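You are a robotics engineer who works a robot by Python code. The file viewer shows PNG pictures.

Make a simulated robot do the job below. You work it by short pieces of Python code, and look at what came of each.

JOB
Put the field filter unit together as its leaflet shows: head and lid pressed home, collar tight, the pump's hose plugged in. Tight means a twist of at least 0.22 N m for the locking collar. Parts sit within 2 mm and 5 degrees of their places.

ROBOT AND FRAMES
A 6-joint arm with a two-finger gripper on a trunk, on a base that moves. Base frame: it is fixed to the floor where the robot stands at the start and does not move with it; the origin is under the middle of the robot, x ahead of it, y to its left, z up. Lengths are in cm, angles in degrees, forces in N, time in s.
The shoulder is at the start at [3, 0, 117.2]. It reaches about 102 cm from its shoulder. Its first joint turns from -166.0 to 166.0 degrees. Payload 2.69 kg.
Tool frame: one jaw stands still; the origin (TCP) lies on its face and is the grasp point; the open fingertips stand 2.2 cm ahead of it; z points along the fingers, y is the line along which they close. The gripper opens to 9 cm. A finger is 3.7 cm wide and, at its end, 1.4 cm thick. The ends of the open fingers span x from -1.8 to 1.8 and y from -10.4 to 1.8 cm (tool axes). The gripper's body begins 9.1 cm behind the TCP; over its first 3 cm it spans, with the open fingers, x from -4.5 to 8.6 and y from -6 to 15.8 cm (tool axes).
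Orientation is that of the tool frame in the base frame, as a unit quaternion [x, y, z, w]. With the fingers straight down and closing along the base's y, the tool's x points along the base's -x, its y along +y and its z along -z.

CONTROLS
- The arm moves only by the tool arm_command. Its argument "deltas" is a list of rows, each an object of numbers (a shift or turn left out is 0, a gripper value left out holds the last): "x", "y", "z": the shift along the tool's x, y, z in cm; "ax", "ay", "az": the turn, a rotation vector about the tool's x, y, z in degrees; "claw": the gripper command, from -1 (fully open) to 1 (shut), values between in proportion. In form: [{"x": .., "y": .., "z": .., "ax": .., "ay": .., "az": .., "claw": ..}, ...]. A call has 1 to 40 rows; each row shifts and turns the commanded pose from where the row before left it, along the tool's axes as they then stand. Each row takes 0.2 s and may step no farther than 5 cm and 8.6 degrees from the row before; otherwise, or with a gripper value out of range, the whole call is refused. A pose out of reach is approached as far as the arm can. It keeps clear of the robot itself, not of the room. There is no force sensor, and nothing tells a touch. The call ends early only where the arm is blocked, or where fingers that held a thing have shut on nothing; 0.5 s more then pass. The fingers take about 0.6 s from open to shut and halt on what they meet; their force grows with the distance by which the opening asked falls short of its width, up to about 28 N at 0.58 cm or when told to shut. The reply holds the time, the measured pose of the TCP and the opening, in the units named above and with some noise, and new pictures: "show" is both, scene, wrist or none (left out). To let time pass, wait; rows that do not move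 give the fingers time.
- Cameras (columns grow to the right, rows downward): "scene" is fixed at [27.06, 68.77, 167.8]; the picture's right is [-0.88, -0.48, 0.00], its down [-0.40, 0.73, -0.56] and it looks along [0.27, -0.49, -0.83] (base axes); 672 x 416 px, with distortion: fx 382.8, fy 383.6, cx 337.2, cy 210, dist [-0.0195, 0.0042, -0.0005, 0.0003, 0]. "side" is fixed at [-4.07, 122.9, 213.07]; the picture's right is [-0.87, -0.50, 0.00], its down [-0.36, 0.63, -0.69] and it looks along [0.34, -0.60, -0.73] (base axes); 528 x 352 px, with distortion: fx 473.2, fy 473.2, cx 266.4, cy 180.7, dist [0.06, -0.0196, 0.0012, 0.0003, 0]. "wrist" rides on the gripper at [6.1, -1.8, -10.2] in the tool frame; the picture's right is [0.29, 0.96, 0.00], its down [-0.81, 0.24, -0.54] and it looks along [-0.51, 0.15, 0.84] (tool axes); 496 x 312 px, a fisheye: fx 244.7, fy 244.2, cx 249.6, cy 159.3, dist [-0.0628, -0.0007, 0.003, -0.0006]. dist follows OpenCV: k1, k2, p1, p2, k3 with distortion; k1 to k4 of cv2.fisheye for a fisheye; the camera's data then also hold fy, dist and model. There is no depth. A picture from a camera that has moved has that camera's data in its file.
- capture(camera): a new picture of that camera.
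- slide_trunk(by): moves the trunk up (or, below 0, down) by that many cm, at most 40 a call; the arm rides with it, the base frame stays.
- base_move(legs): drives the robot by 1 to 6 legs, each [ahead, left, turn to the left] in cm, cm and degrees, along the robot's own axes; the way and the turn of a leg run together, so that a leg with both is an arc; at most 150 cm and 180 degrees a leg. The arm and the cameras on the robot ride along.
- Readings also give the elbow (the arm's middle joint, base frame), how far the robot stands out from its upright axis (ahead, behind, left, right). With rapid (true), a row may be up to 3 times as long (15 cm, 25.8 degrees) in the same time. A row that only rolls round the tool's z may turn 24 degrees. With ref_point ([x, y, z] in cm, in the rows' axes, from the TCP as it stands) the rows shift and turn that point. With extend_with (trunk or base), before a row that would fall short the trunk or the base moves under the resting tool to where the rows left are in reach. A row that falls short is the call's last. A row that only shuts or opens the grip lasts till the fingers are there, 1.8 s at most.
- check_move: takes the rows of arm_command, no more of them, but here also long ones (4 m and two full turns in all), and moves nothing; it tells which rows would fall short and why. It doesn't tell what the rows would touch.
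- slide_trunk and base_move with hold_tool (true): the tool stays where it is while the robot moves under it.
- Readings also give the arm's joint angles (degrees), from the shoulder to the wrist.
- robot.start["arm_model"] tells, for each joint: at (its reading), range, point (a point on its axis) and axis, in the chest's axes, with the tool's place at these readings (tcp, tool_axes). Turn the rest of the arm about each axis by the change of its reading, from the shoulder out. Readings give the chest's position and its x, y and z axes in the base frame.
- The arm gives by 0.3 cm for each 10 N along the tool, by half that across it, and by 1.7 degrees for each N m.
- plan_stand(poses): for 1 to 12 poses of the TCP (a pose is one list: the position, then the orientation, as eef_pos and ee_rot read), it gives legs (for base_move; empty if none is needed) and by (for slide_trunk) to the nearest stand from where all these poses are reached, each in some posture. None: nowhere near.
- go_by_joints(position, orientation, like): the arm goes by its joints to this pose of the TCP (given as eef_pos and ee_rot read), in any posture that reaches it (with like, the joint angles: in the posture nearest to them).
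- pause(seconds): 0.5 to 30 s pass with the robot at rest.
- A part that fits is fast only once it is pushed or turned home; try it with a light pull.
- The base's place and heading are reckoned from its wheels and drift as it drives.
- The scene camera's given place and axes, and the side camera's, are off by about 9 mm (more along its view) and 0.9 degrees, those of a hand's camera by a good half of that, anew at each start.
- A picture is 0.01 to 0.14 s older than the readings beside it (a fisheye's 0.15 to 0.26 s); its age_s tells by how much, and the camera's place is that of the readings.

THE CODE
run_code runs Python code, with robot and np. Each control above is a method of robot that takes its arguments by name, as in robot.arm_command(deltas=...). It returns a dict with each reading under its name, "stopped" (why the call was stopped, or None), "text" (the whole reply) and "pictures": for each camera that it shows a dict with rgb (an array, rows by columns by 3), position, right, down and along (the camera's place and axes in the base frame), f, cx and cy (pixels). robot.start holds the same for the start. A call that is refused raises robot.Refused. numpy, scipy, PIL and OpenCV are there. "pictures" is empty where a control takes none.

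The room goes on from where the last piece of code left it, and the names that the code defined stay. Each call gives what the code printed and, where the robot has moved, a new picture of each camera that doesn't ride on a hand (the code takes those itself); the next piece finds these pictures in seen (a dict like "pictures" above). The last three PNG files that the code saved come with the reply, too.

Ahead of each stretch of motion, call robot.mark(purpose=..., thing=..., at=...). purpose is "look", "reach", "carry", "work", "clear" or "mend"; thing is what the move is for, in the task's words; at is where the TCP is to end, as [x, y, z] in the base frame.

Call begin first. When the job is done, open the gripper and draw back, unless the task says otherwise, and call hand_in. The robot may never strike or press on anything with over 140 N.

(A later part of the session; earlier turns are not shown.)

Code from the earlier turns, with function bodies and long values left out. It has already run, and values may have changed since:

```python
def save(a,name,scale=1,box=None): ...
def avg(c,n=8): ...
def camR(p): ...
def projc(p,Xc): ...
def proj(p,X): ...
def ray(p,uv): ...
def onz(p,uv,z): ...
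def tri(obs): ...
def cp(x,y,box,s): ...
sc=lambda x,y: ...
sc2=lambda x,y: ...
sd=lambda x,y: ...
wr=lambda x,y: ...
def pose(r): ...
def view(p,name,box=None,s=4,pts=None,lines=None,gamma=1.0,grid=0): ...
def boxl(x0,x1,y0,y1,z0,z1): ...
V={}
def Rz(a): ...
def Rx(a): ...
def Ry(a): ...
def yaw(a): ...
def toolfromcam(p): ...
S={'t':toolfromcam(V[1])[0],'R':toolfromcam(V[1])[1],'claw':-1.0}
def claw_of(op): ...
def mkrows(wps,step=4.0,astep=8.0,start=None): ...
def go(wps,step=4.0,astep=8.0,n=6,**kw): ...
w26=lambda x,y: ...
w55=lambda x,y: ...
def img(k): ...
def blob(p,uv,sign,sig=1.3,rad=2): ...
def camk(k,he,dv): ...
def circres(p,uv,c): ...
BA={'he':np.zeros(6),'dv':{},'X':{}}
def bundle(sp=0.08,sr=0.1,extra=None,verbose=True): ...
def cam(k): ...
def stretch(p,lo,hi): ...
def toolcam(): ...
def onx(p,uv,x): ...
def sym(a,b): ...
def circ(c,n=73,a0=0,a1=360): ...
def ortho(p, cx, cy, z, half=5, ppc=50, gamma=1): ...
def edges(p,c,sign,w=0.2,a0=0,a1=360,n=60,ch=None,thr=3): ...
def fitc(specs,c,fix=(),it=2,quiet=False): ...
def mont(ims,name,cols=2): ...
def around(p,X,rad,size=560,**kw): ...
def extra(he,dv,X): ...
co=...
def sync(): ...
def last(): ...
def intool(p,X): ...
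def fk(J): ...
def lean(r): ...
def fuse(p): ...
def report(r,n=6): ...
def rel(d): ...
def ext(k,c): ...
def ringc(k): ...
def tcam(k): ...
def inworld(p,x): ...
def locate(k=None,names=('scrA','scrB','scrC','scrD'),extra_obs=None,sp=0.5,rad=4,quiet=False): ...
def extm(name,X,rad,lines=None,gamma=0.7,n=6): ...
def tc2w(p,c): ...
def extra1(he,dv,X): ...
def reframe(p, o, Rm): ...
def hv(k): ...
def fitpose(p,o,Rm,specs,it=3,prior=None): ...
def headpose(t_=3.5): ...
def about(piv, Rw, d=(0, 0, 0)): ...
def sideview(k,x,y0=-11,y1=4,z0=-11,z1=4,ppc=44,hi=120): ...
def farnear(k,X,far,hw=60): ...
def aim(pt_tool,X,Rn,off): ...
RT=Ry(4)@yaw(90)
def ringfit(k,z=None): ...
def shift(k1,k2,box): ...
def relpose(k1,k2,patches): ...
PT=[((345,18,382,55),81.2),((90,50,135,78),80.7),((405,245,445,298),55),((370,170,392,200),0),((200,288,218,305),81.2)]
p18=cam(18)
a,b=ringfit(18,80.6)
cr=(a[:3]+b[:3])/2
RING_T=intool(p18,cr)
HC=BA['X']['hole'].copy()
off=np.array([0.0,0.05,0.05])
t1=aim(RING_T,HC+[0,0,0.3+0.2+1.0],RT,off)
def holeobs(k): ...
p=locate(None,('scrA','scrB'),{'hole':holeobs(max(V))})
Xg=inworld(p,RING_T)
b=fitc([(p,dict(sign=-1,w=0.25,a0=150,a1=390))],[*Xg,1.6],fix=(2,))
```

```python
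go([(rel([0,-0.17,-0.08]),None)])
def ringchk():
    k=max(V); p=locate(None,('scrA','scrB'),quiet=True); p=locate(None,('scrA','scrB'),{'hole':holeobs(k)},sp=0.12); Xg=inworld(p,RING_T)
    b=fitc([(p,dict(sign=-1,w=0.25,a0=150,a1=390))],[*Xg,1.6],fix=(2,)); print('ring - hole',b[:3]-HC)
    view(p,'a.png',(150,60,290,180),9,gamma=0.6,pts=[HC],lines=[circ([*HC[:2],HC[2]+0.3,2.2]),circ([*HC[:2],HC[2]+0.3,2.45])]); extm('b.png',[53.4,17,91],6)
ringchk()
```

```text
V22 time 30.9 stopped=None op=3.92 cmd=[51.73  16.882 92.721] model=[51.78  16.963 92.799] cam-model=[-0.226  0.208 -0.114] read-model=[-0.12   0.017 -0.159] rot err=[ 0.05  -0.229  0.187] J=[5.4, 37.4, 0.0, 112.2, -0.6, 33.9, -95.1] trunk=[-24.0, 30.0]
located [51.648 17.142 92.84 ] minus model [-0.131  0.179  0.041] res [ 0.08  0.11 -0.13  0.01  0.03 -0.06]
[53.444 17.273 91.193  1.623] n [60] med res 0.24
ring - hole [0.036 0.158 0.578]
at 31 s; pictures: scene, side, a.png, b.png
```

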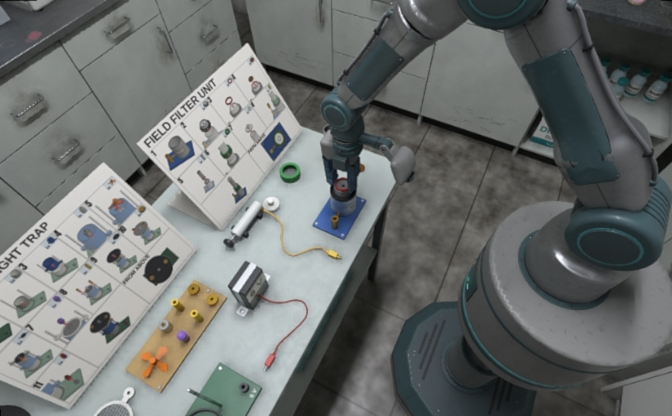

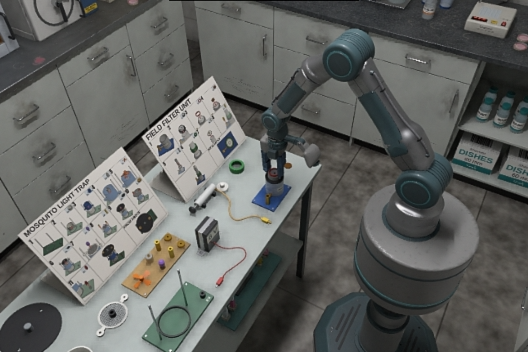

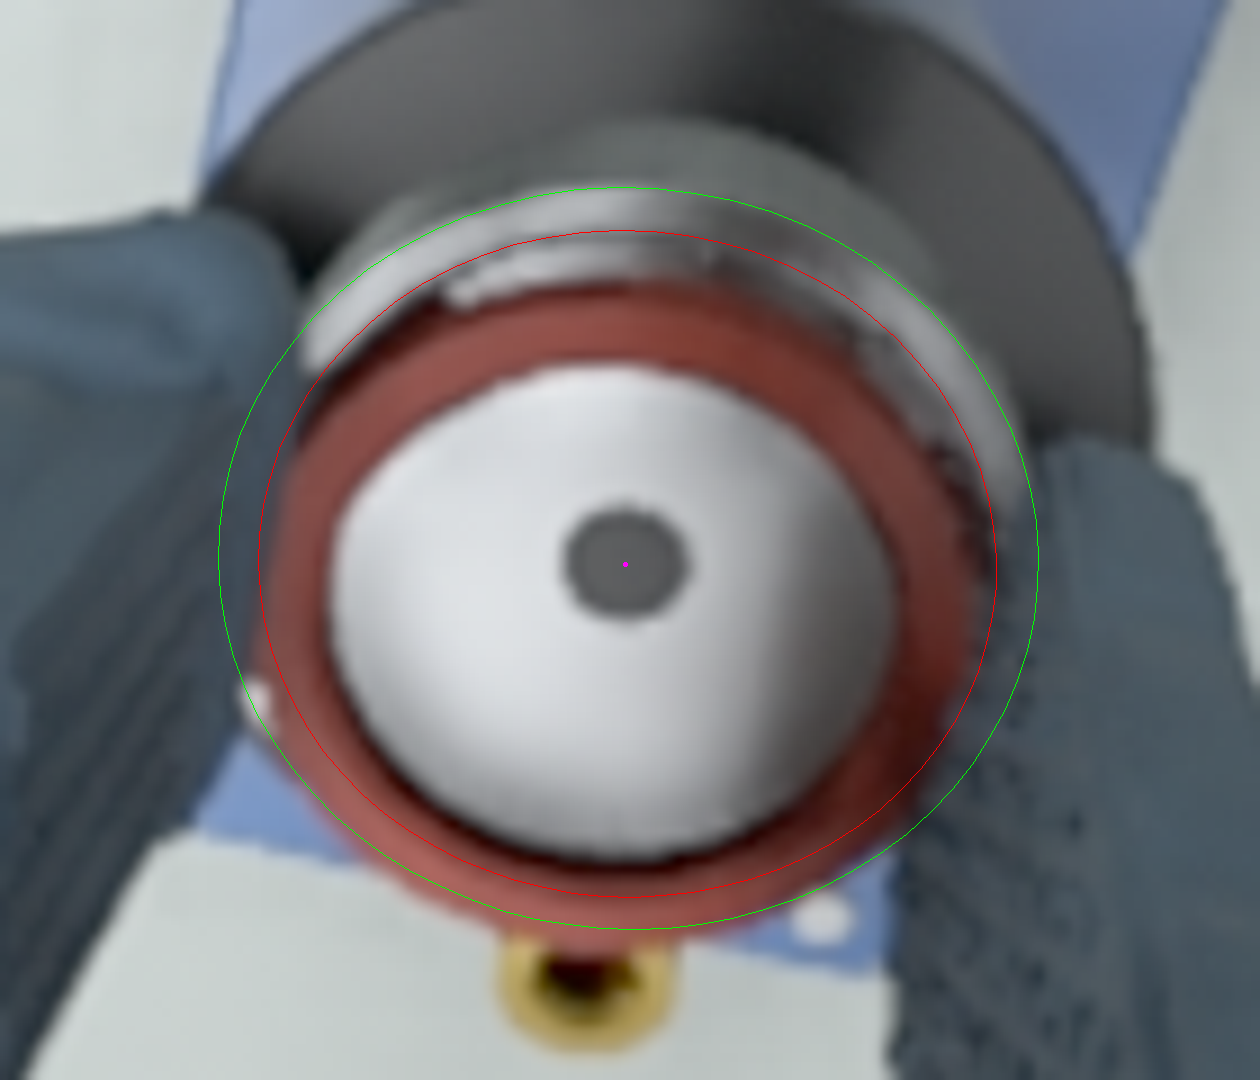

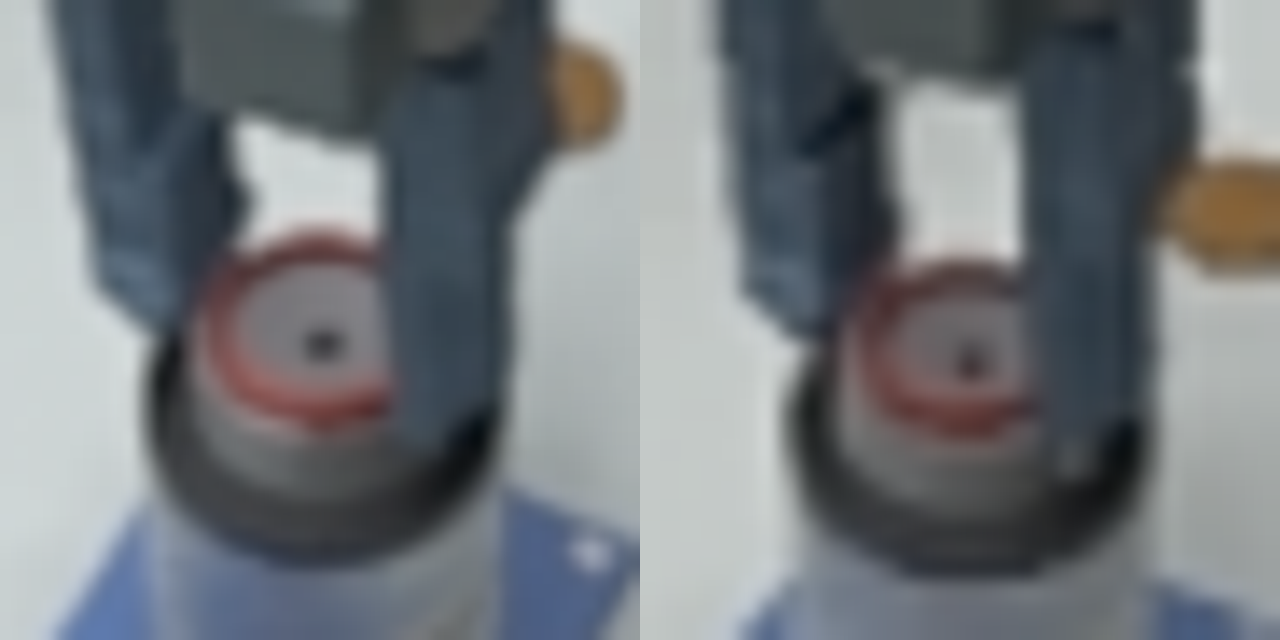

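```python
go([(rel([-0.02,-0.15,0]),None)])
ringchk(); print([V[k]['r']['chest axes'][2] for k in(20,21,22,23)])
```

```text
V23 time 31.3 stopped=None op=3.92 cmd=[51.71  16.732 92.721] model=[51.769 16.813 92.794] cam-model=[-0.038  0.172  0.047] read-model=[-0.059  0.117 -0.184] rot err=[ 0.062 -0.353  0.135] J=[5.7, 37.4, 0.0, 112.2, -0.6, 33.9, -95.4] trunk=[-24.0, 30.0]
located [51.646 17.119 92.812] minus model [-0.123  0.306  0.017] res [ 0.04  0.07 -0.01  0.02 -0.01 -0.03]
[53.447 17.244 91.166  1.622] n [60] med res 0.24
ring - hole [0.04  0.129 0.55 ]
[[0.0031, -0.0002, 1.0], [0.0032, -0.0003, 1.0], [0.003, -0.0002, 1.0], [0.0031, -0.0002, 1.0]]
at 31 s; pictures: scene, side, a.png, b.png
```

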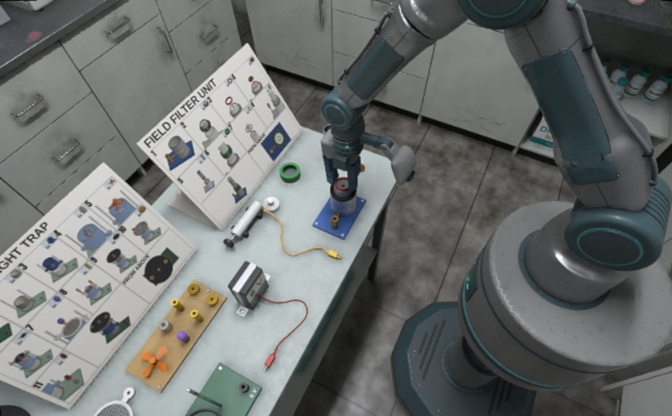

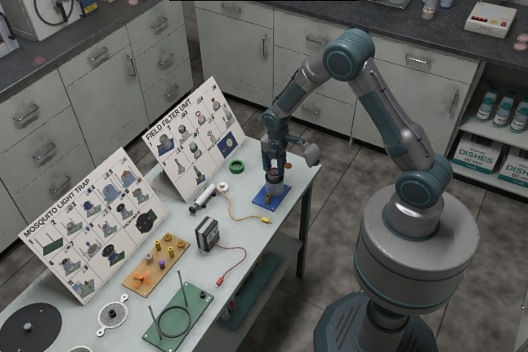

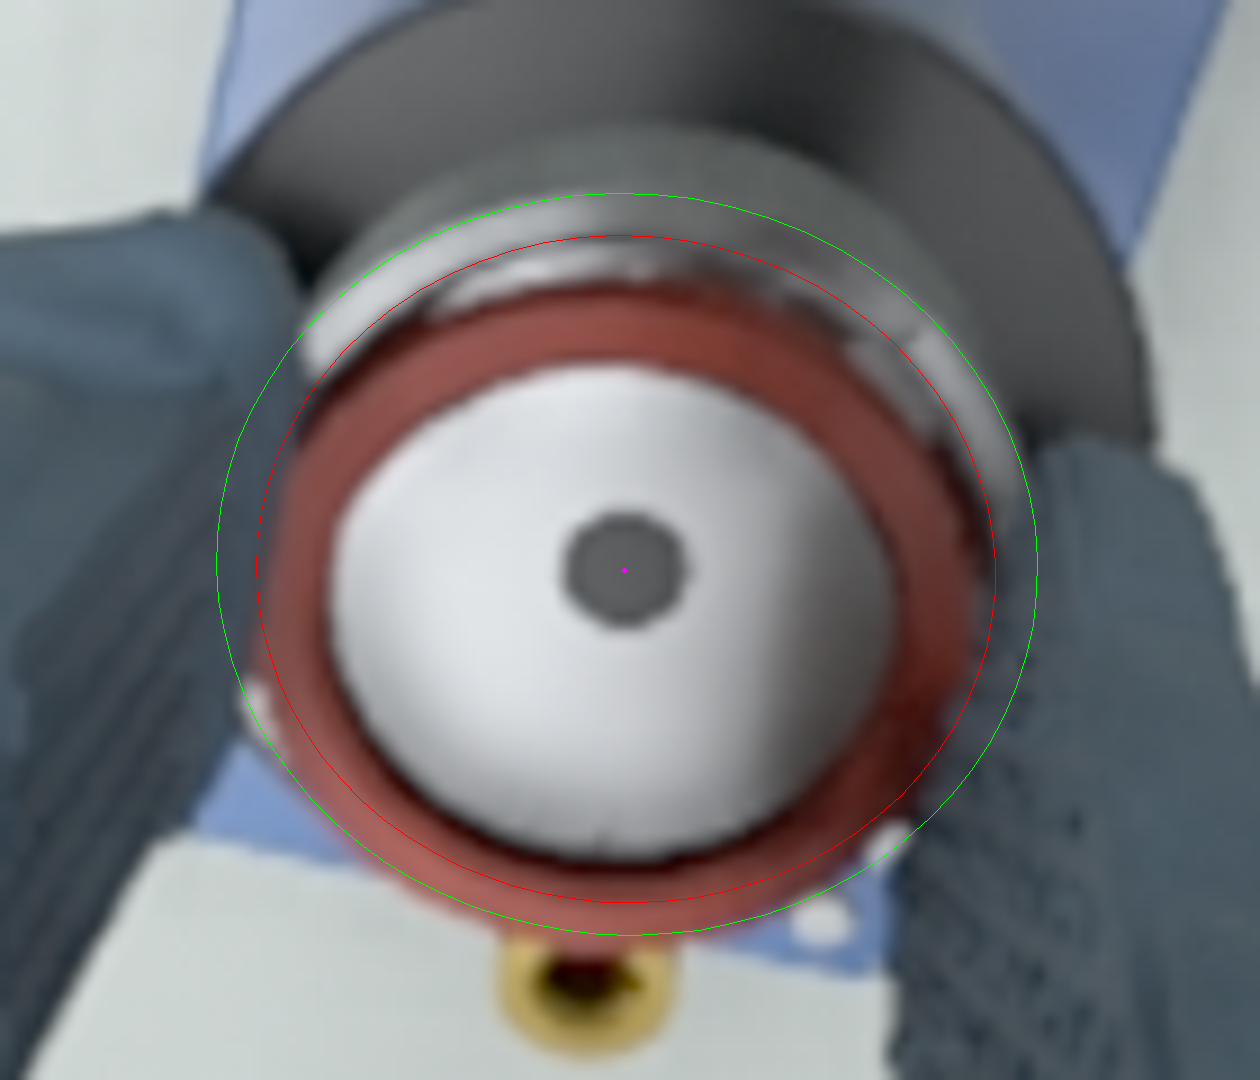

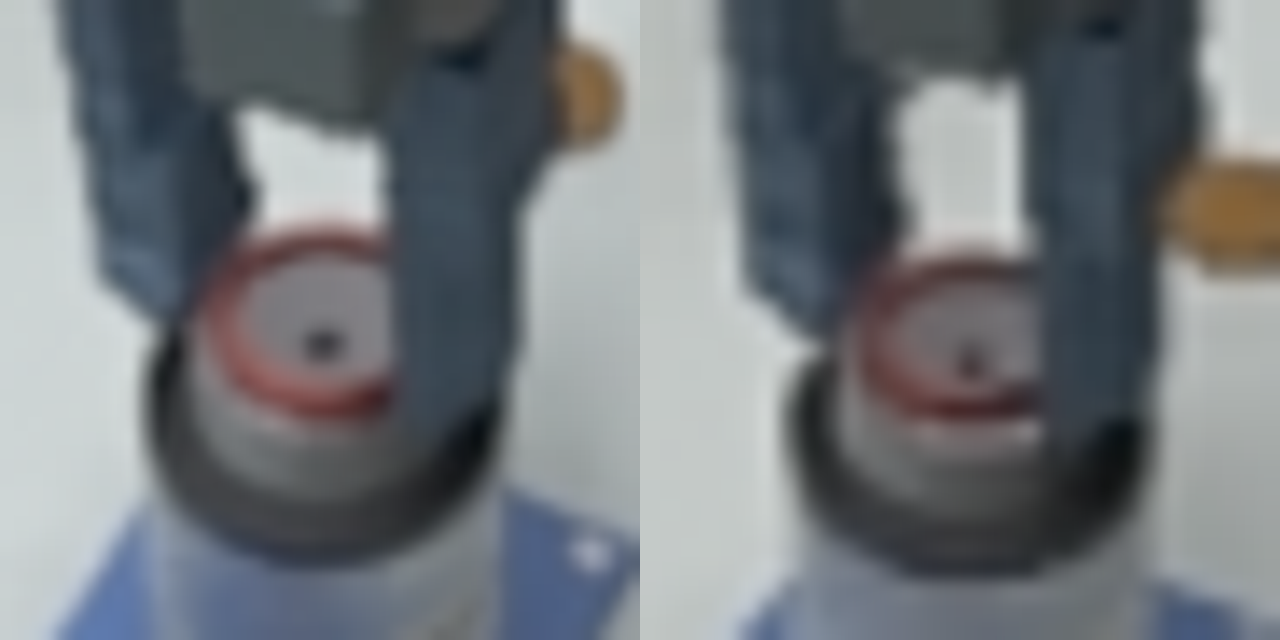

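```python
for i in range(4):
    q=robot.capture(camera='wrist')['pictures']['wrist']; print(q['age_s'],blob(q,proj(last(),HC)[0],-1,4.5,3))
go([(rel([0,0,0]),None)])
ringchk(); print(blob(V[24],proj(last(),HC)[0],-1,4.5,3))
```

```text
0.181 [218.523 122.8  ]
0.181 [218.523 122.8  ]
0.181 [218.523 122.8  ]
0.181 [218.523 122.8  ]
V24 time 31.6 stopped=None op=3.92 cmd=[51.71  16.732 92.721] model=[51.769 16.804 92.794] cam-model=[-0.042  0.161  0.05 ] read-model=[-0.069  0.096 -0.194] rot err=[-0.004 -0.366  0.1  ] J=[5.7, 37.4, 0.0, 112.2, -0.7, 33.9, -95.2] trunk=[-24.0, 30.0]
located [51.627 16.93  92.752] minus model [-0.142  0.126 -0.041] res [ 0.07  0.04 -0.01  0.05 -0.03 -0.04]
[53.427 17.058 91.105  1.624] n [60] med res 0.22
ring - hole [ 0.019 -0.057  0.49 ]
[217.324 126.195]
at 32 s; pictures: scene, side, a.png, b.png
```

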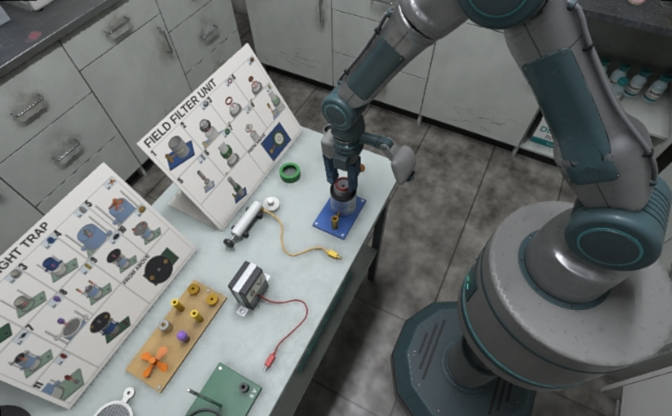

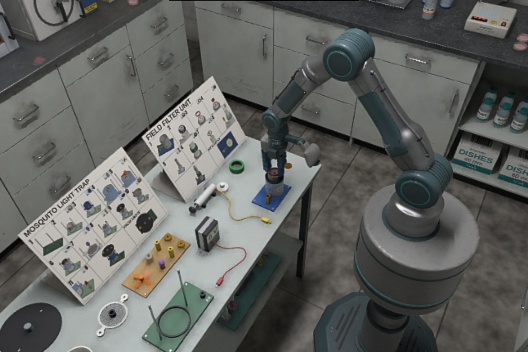

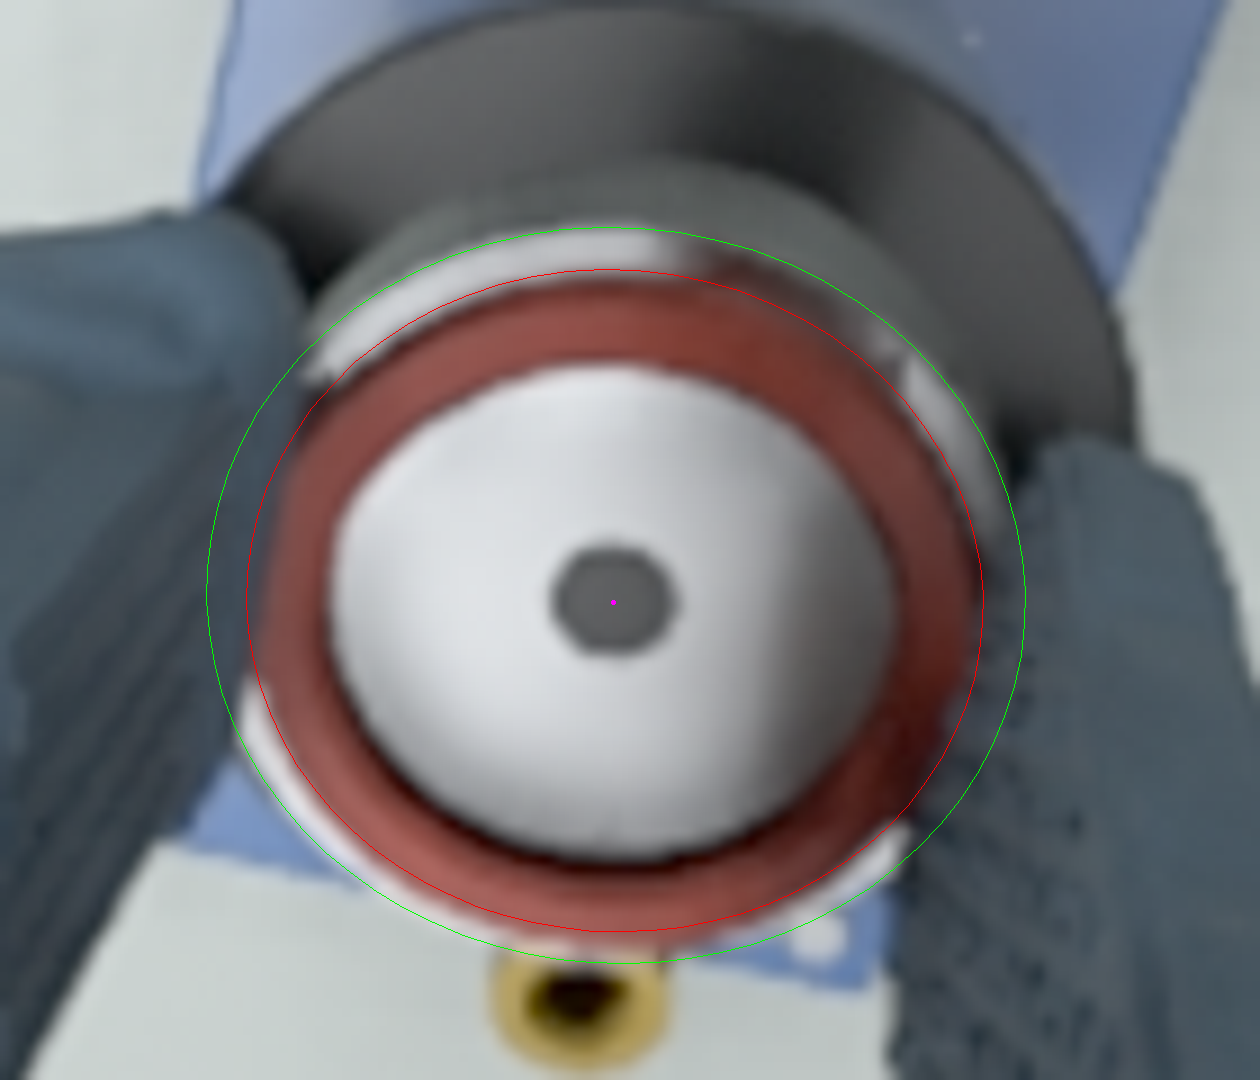

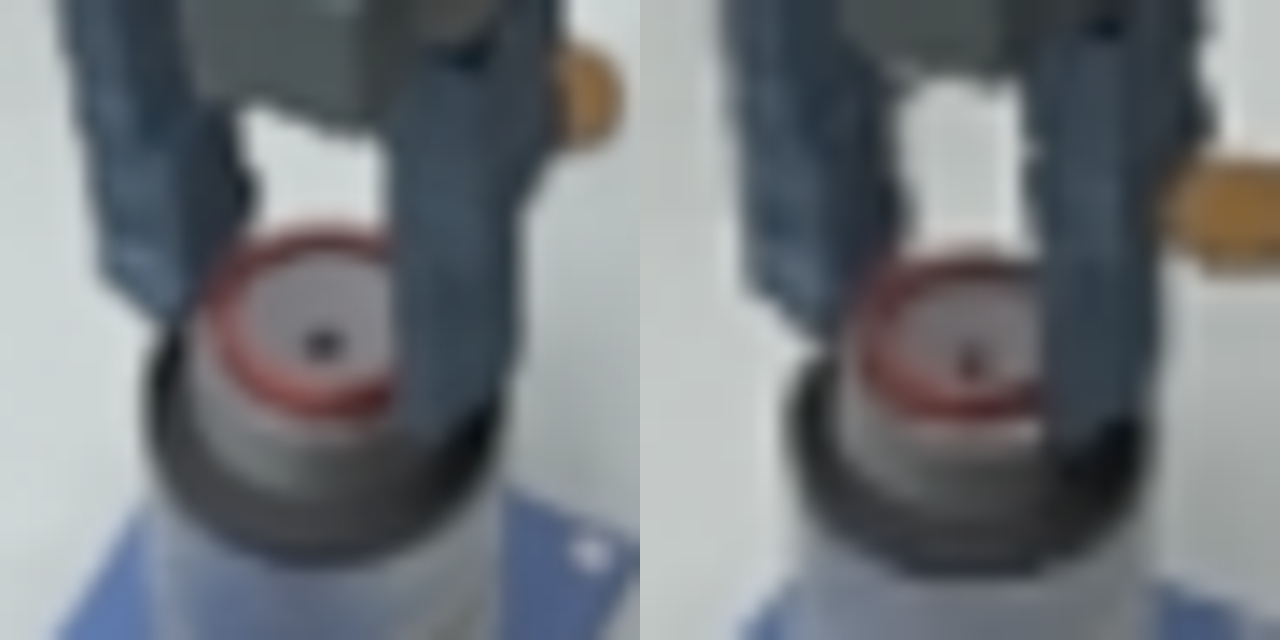

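```python
def go(wps,step=4.0,astep=8.0,n=6,hold=2,**kw):
    rows,t,R=mkrows(wps,step,astep); rows+=[{'x':0.0}]*hold
    assert len(rows)<=40,len(rows)
    r=robot.arm_command(deltas=rows,**kw)
    S['t'],S['R']=t,R
    if r['stopped']: print(r['text'])
    p=report(r,n); print('   lean',r['chest axes'][2]); return p
robot.mark(purpose='clear',thing='red sealing ring',at=[51.6,17,92.8])
go([(rel([0,0,0]),None,4.5)],hold=1)
def ringseat():
    k=max(V); p=locate(None,('scrA','scrB'),quiet=True); p=locate(None,('scrA','scrB'),{'hole':holeobs(k)},sp=0.12)
    b=fitc([(p,dict(sign=-1,w=0.25,a0=150,a1=390))],[*(HC+[0,0,0.3]),1.6],fix=(2,)); print('ring - hole',b[:3]-HC)
    around(p,HC,3.6,size=1100,gamma=0.6,pts=[HC],lines=[circ([*HC[:2],HC[2]+0.3,2.45])]).save('a.png'); extm('b.png',[53.4,17,91],6)
ringseat()
```

```text
V25 time 32.4 stopped=None op=4.53 cmd=[51.71  16.732 92.721] model=[51.769 16.804 92.794] cam-model=[-0.081  0.173  0.053] read-model=[-0.099  0.106 -0.194] rot err=[ 0.005 -0.317  0.102] J=[5.6, 37.4, 0.0, 112.3, -0.7, 33.9, -95.2] trunk=[-24.0, 30.0]
   lean [0.0031, -0.0003, 1.0]
located [51.596 16.928 92.774] minus model [-0.173  0.125 -0.02 ] res [ 0.1   0.04 -0.05  0.07 -0.02 -0.06]
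[53.41  17.219 90.915  1.667] n [60] med res 0.28
ring - hole [0.002 0.105 0.3  ]
at 32 s; pictures: scene, side, a.png, b.png
```

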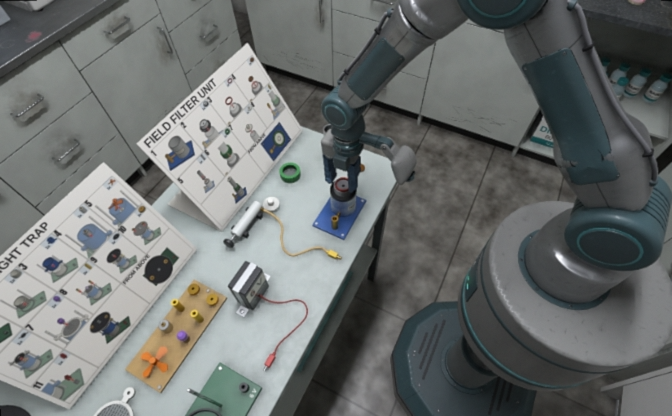

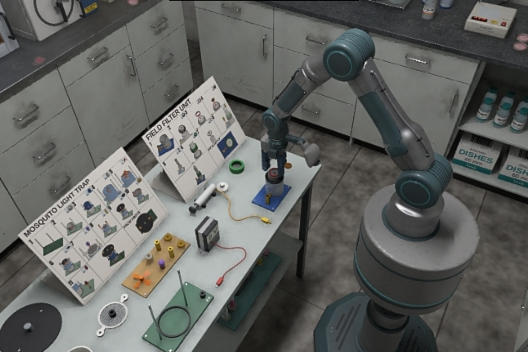

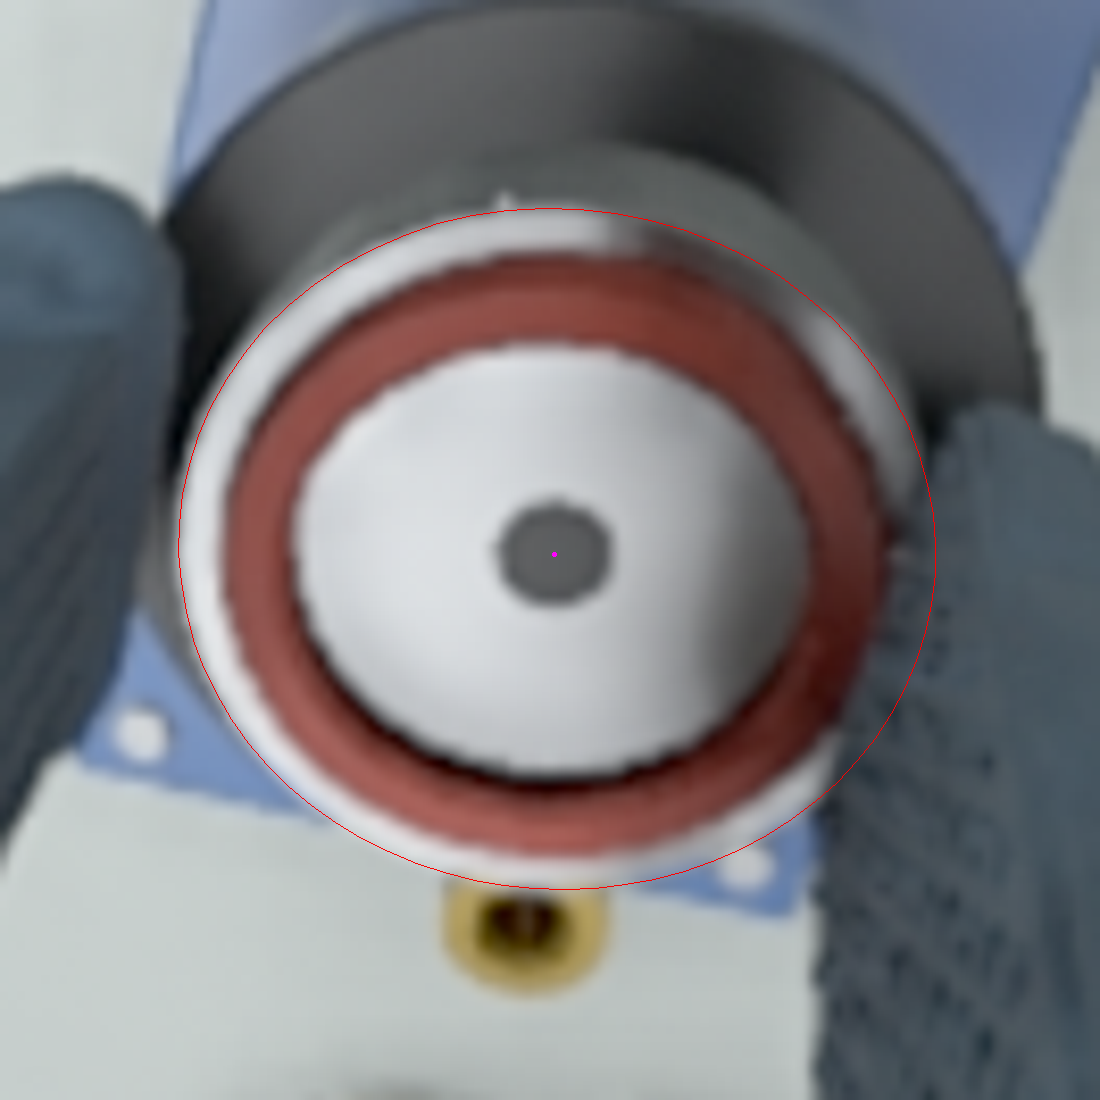

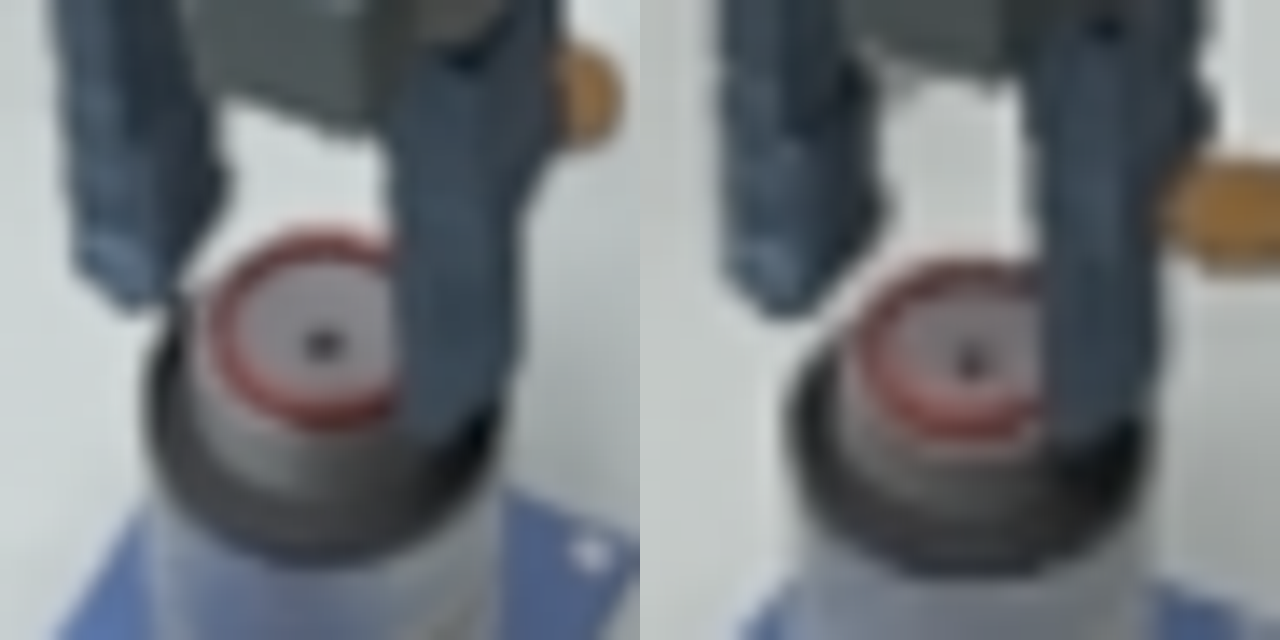

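```python
p=cam(24); X24=inworld(p,RING_T)
a=fitc([(p,dict(sign=-1,w=0.25,a0=190,a1=350))],[*X24[:2],X24[2]+0.15,1.65],fix=(0,1))
b=fitc([(p,dict(sign=-1,w=0.25,a0=10,a1=170))],[*X24[:2],X24[2]-0.15,1.65],fix=(0,1))
c=fitc([(p,dict(sign=1,w=0.2,a0=25,a1=160))],[*X24[:2],X24[2]+0.15,2.05],fix=(0,1))
RS=[(a-np.r_[X24,0],dict(sign=-1,w=0.25,a0=190,a1=350)),(b-np.r_[X24,0],dict(sign=-1,w=0.25,a0=10,a1=170)),(c-np.r_[X24,0],dict(sign=1,w=0.2,a0=25,a1=160))]
for k in(24,25):
    o,Rm=fitpose(cam(k),X24,np.eye(3),RS); print(o-HC)
mont([around(cam(k),HC,3.2,size=640,gamma=0.6) for k in(24,25)],'a.png')
mont([around(ext(k,c),HC,3.6,size=500,gamma=0.7,lines=[circ([*HC[:2],HC[2]+0.35,1.85])]) for c in('scene','side') for k in(24,25)],'b.png')
```

```text
[53.412 17.067 91.177  1.651] n [60] med res 0.22
[53.412 17.067 90.878  1.666] n [60] med res 0.18
[53.412 17.067 91.333  2.08 ] n [58] med res 0.13
pose [53.422 17.068 91.103] tilt [0.022 0.118 0.   ] [60, 60, 57] 0.16
[ 0.014 -0.047  0.488]
pose [53.425 17.118 90.974] tilt [-3.815 -0.781 -0.   ] [60, 60, 60] 0.17
[0.017 0.003 0.359]
at 32 s; pictures: a.png, b.png
```

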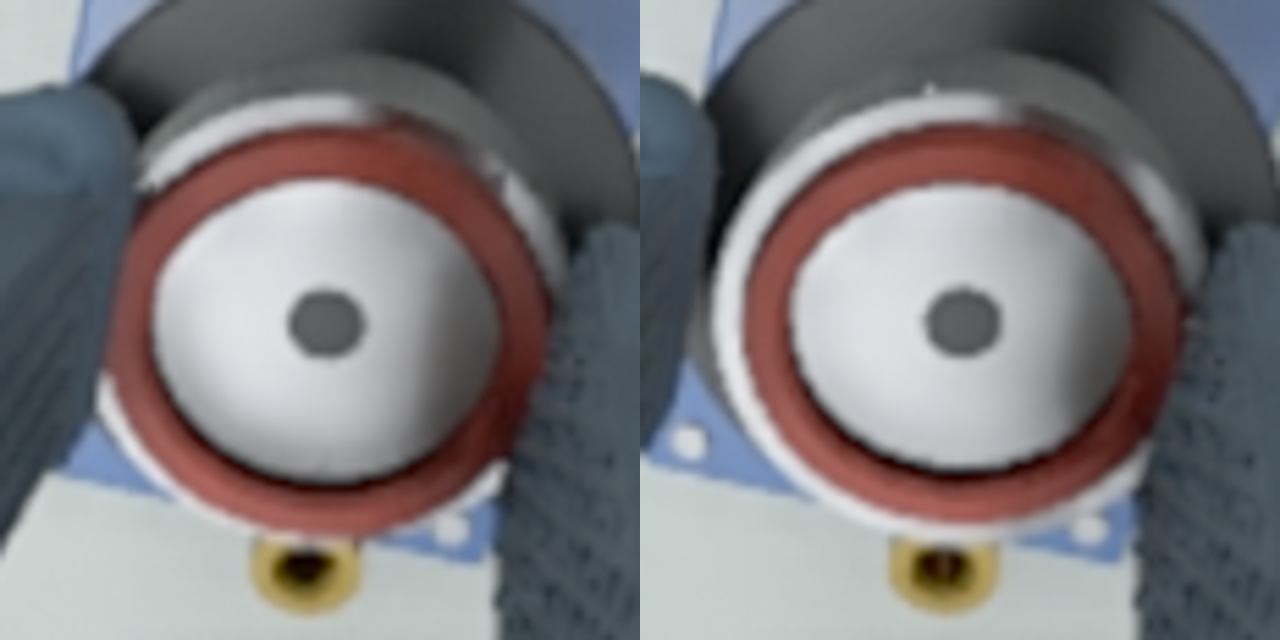

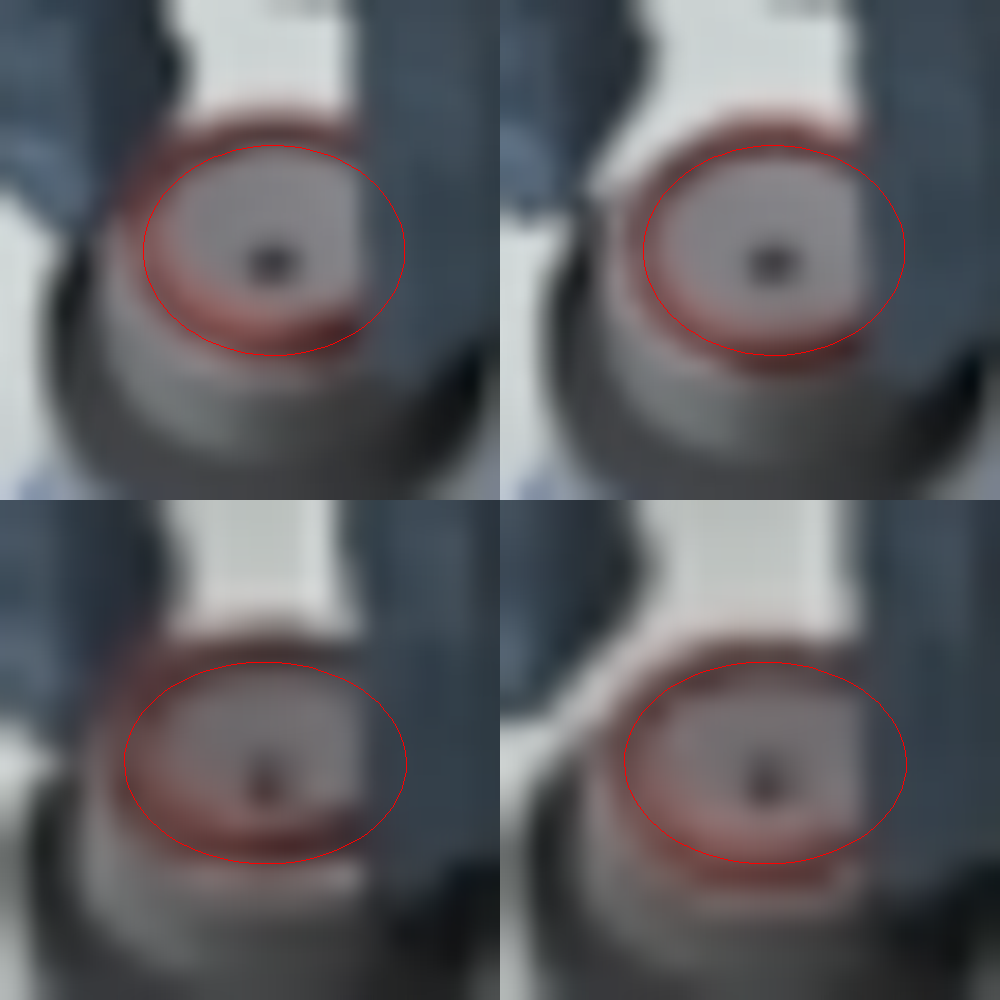

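```python
robot.mark(purpose='mend',thing='red sealing ring',at=[53.85,15.9,92.9])
go([(rel([0,0,0.9]),None),(rel([2.25,-1.3,1.0]),None),(rel([2.25,-1.3,0.55]),None),(rel([2.25,-1.05,0.1]),None,None,0.2),(rel([2.25,-1.05,0.1]),None),(rel([2.2,-1.05,1.0]),None),(rel([0.8,-1.8,2.6]),None)])
V_=max(V)
p=locate(None,('scrA','scrB'),quiet=True); p=locate(None,('scrA','scrB'),{'hole':holeobs(V_)},sp=0.12)
o,Rm=fitpose(p,HC+[0,0,0.25],np.eye(3),RS); print(o-HC)
around(p,HC,4,size=1000,gamma=0.7,pts=[HC],lines=[circ([*HC[:2],HC[2]+0.3,2.45])]).save('a.png'); extm('b.png',[53.4,17,91],5)
```

```text
V26 time 35.0 stopped=None op=4.53 cmd=[52.51  14.932 95.321] model=[52.56  14.993 95.398] cam-model=[-0.261 -0.051 -0.072] read-model=[-0.24  -0.013 -0.128] rot err=[ 0.048 -0.233  0.138] J=[7.7, 35.4, 0.0, 110.4, -0.8, 37.8, -97.2] trunk=[-24.0, 30.0]
   lean [0.003, -0.0004, 1.0]
located [52.393 14.998 95.181] minus model [-0.167  0.004 -0.217] res [ 0.24  0.23 -0.19  0.11 -0.03 -0.22]
pose [53.43  17.036 91.108] tilt [-5.009 -0.939  0.039] [12, 59] 0.12
[ 0.022 -0.079  0.493]
at 35 s; pictures: scene, side, a.png, b.png
```

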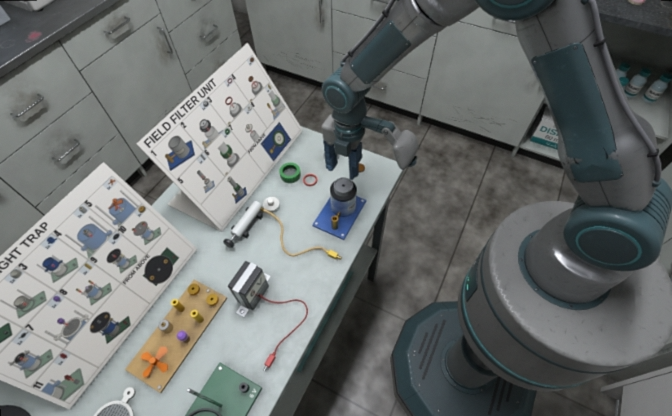

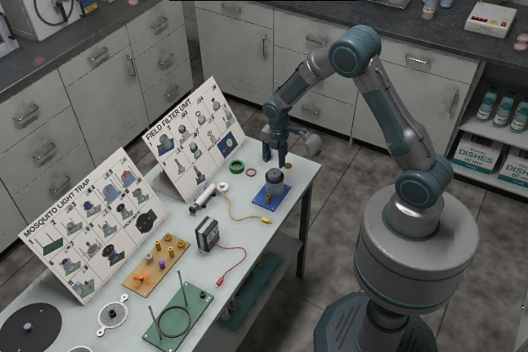

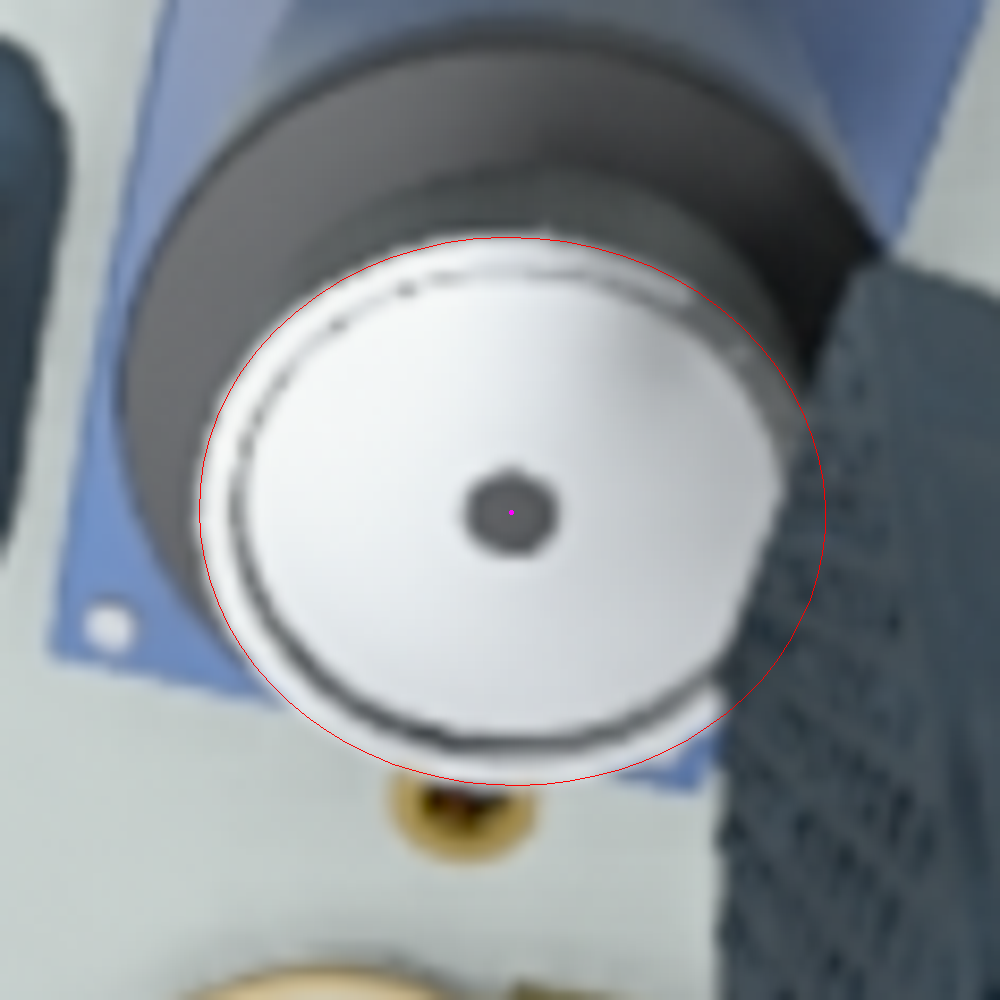

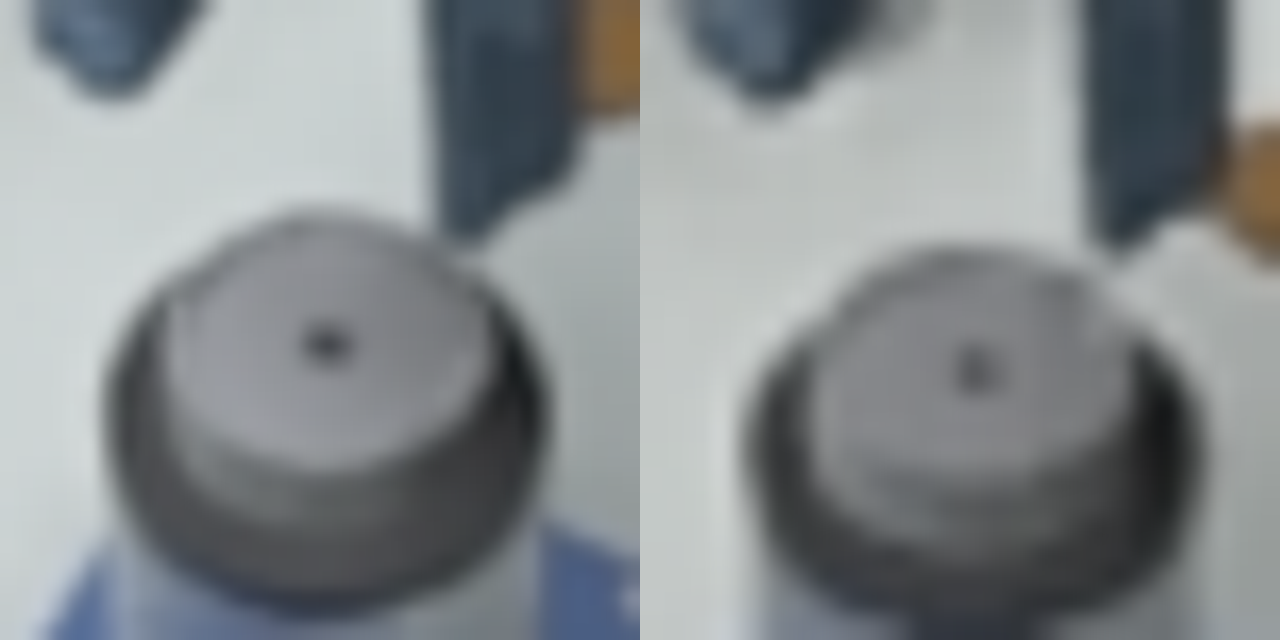

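```python
e1=ext(26,'scene'); X0=onz(e1,(310,180),80.65); print(X0)
a=fitc([(e1,dict(sign=1,w=0.5)),(ext(26,'side'),dict(sign=1,w=0.5))],[*X0,2.1],fix=(2,),it=3)
XR2=a[:3]
co=fitc([(cam(1),dict(sign=1,w=0.4,a0=-70,a1=70)),(cam(2),dict(sign=1,w=0.4,a0=-90,a1=60)),(cam(14),dict(sign=1,w=0.4,a0=-70,a1=60)),(e1,dict(sign=1,w=0.4,a0=-130,a1=30))],co,it=3)
view(last(),'a.png',s=2.6,lines=[circ(a),circ(co)])
mont([around(e1,[66,9,82],16,size=640),around(cam('scene'),[66,9,82],16,size=640)],'b.png')
```

```text
[66.114 13.001 80.65 ]
[66.226 12.943 80.65   2.135] n [60, 60] med res 0.15
[72.488 13.801 82.56   3.013] n [60, 60, 39, 60] med res 0.19
at 35 s; pictures: a.png, b.png
```

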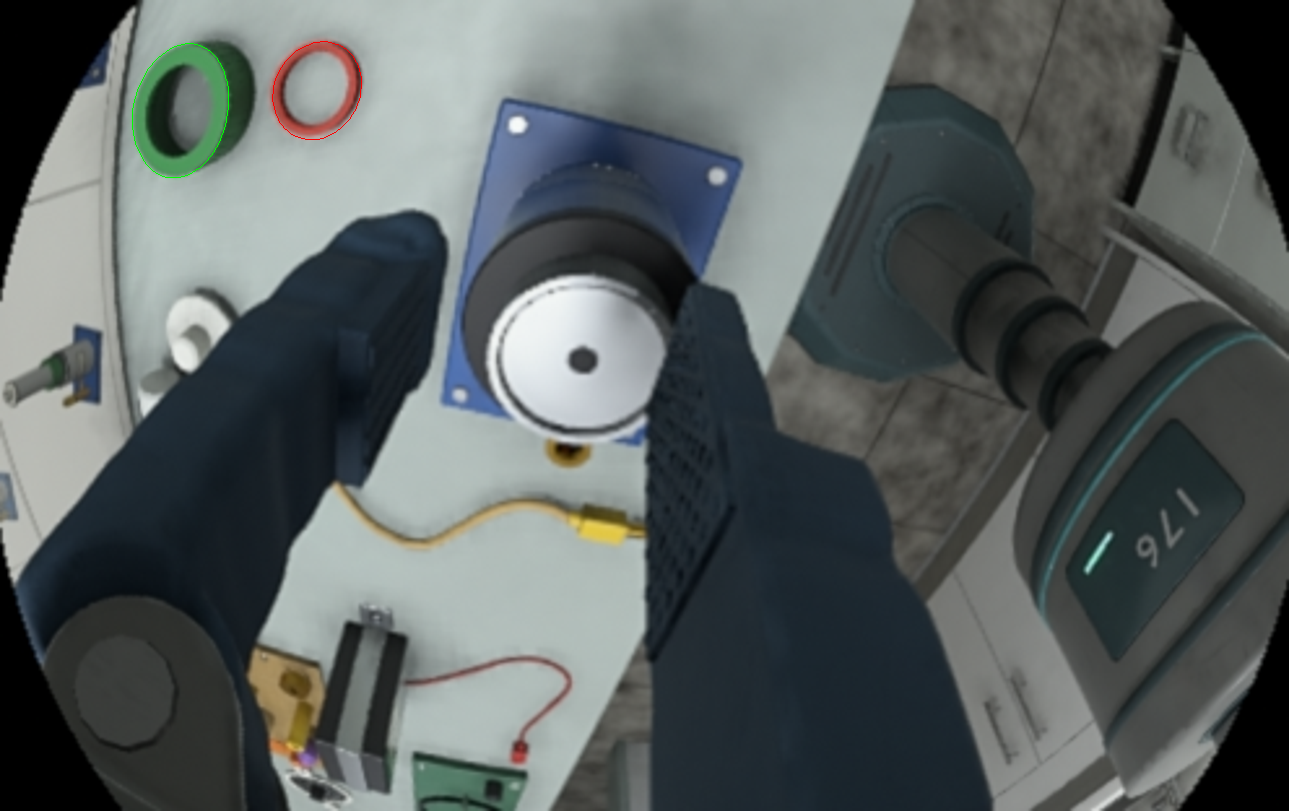

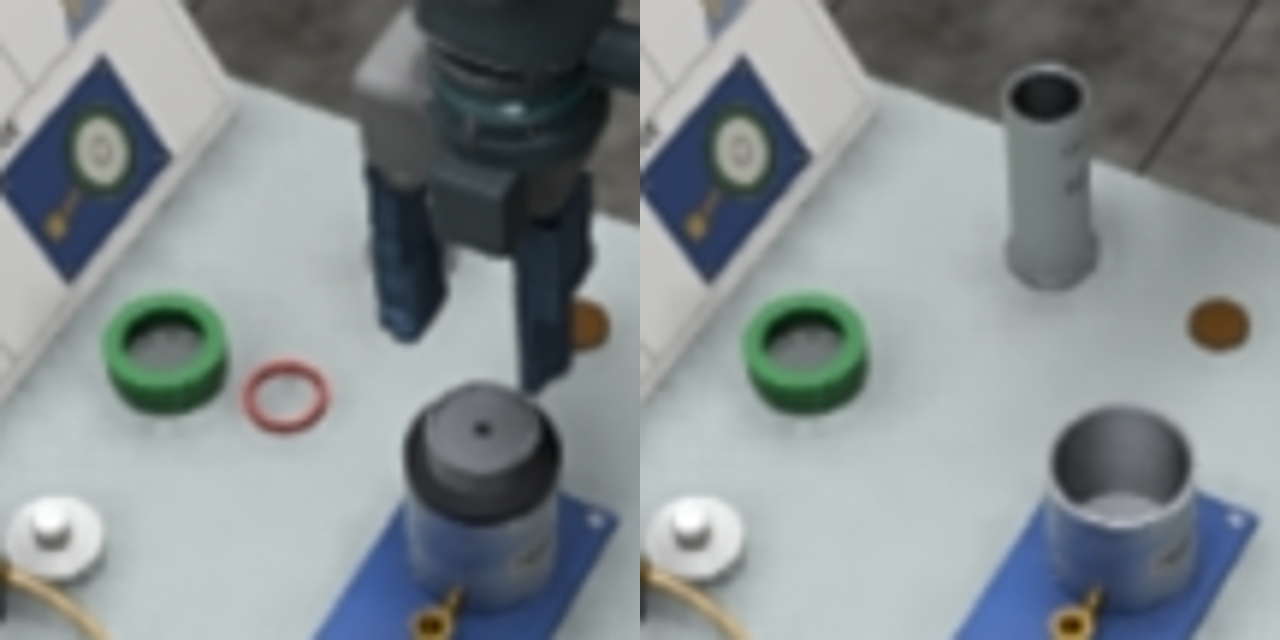

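```python
RP=Rz(-82)@RT
GR=np.array([-0.05,-2.12,1.527])
t1=aim(GR,[*XR2[:2],80.62],RP,np.array([0.1,0.05,0.0])); print(t1)
robot.mark(purpose='mend',thing='red sealing ring',at=[float(x) for x in t1])
go([([59,15,96.5],Rz(-41)@RT),(t1+[0,0,11.5],RP),(t1+[0,0,1.5],RP,None,3.5)],astep=8.4)
p=last(); 
def RSfor(p,X):
    d=np.array(X[:2])-p['position'][:2]; a=np.degrees(np.arctan2(d[1],d[0]))-90
    return [(c,{**kw,'a0':kw['a0']+a,'a1':kw['a1']+a}) for c,kw in RS]
c=fitc([(p,dict(sign=-1,w=0.45))],[*XR2,1.62],fix=(2,))
o,Rm=fitpose(p,c[:3],np.eye(3),RSfor(p,XR2)); print(intool(p,o))
for k in(15,16,18): oo,_=fitpose(cam(k),cr+[0.2*(k<18),0,0],np.eye(3),RSfor(cam(k),cr)); print(k,intool(cam(k),oo))
view(p,'a.png',s=2.6,lines=[circ(c)])
```

```text
[65.797 14.875 82.291]
V27 time 38.2 stopped=None op=4.53 cmd=[65.797 14.875 83.791] model=[65.914 14.942 83.816] cam-model=[-0.377  0.27   0.088] read-model=[-0.364  0.398 -0.146] rot err=[-0.031  0.154 -0.044] J=[7.5, 58.9, 0.0, 82.8, 6.0, 39.5, -20.1] trunk=[-24.0, 30.0]
   lean [0.0038, -0.0004, 1.0]
[66.27  12.653 80.65   1.767] n [48] med res 0.46
pose [66.029 12.623 81.23 ] tilt [ 0.78  -9.095  0.   ] [50, 46, 56] 0.2
[ 0.133 -2.552  2.432]
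pose [52.945 38.439 80.586] tilt [-0.08  -1.108 -0.001] [60, 60, 60] 0.16
15 [ 0.148 -2.311  4.538]
pose [52.857 38.401 80.599] tilt [-0.754 -0.38  -0.001] [59, 60, 57] 0.18
16 [-0.138 -2.036  1.703]
pose [52.629 38.409 80.61 ] tilt [-0.557 -0.039  0.   ] [59, 60, 54] 0.19
18 [-0.142 -1.9    1.516]
at 38 s; pictures: scene, side, a.png
```

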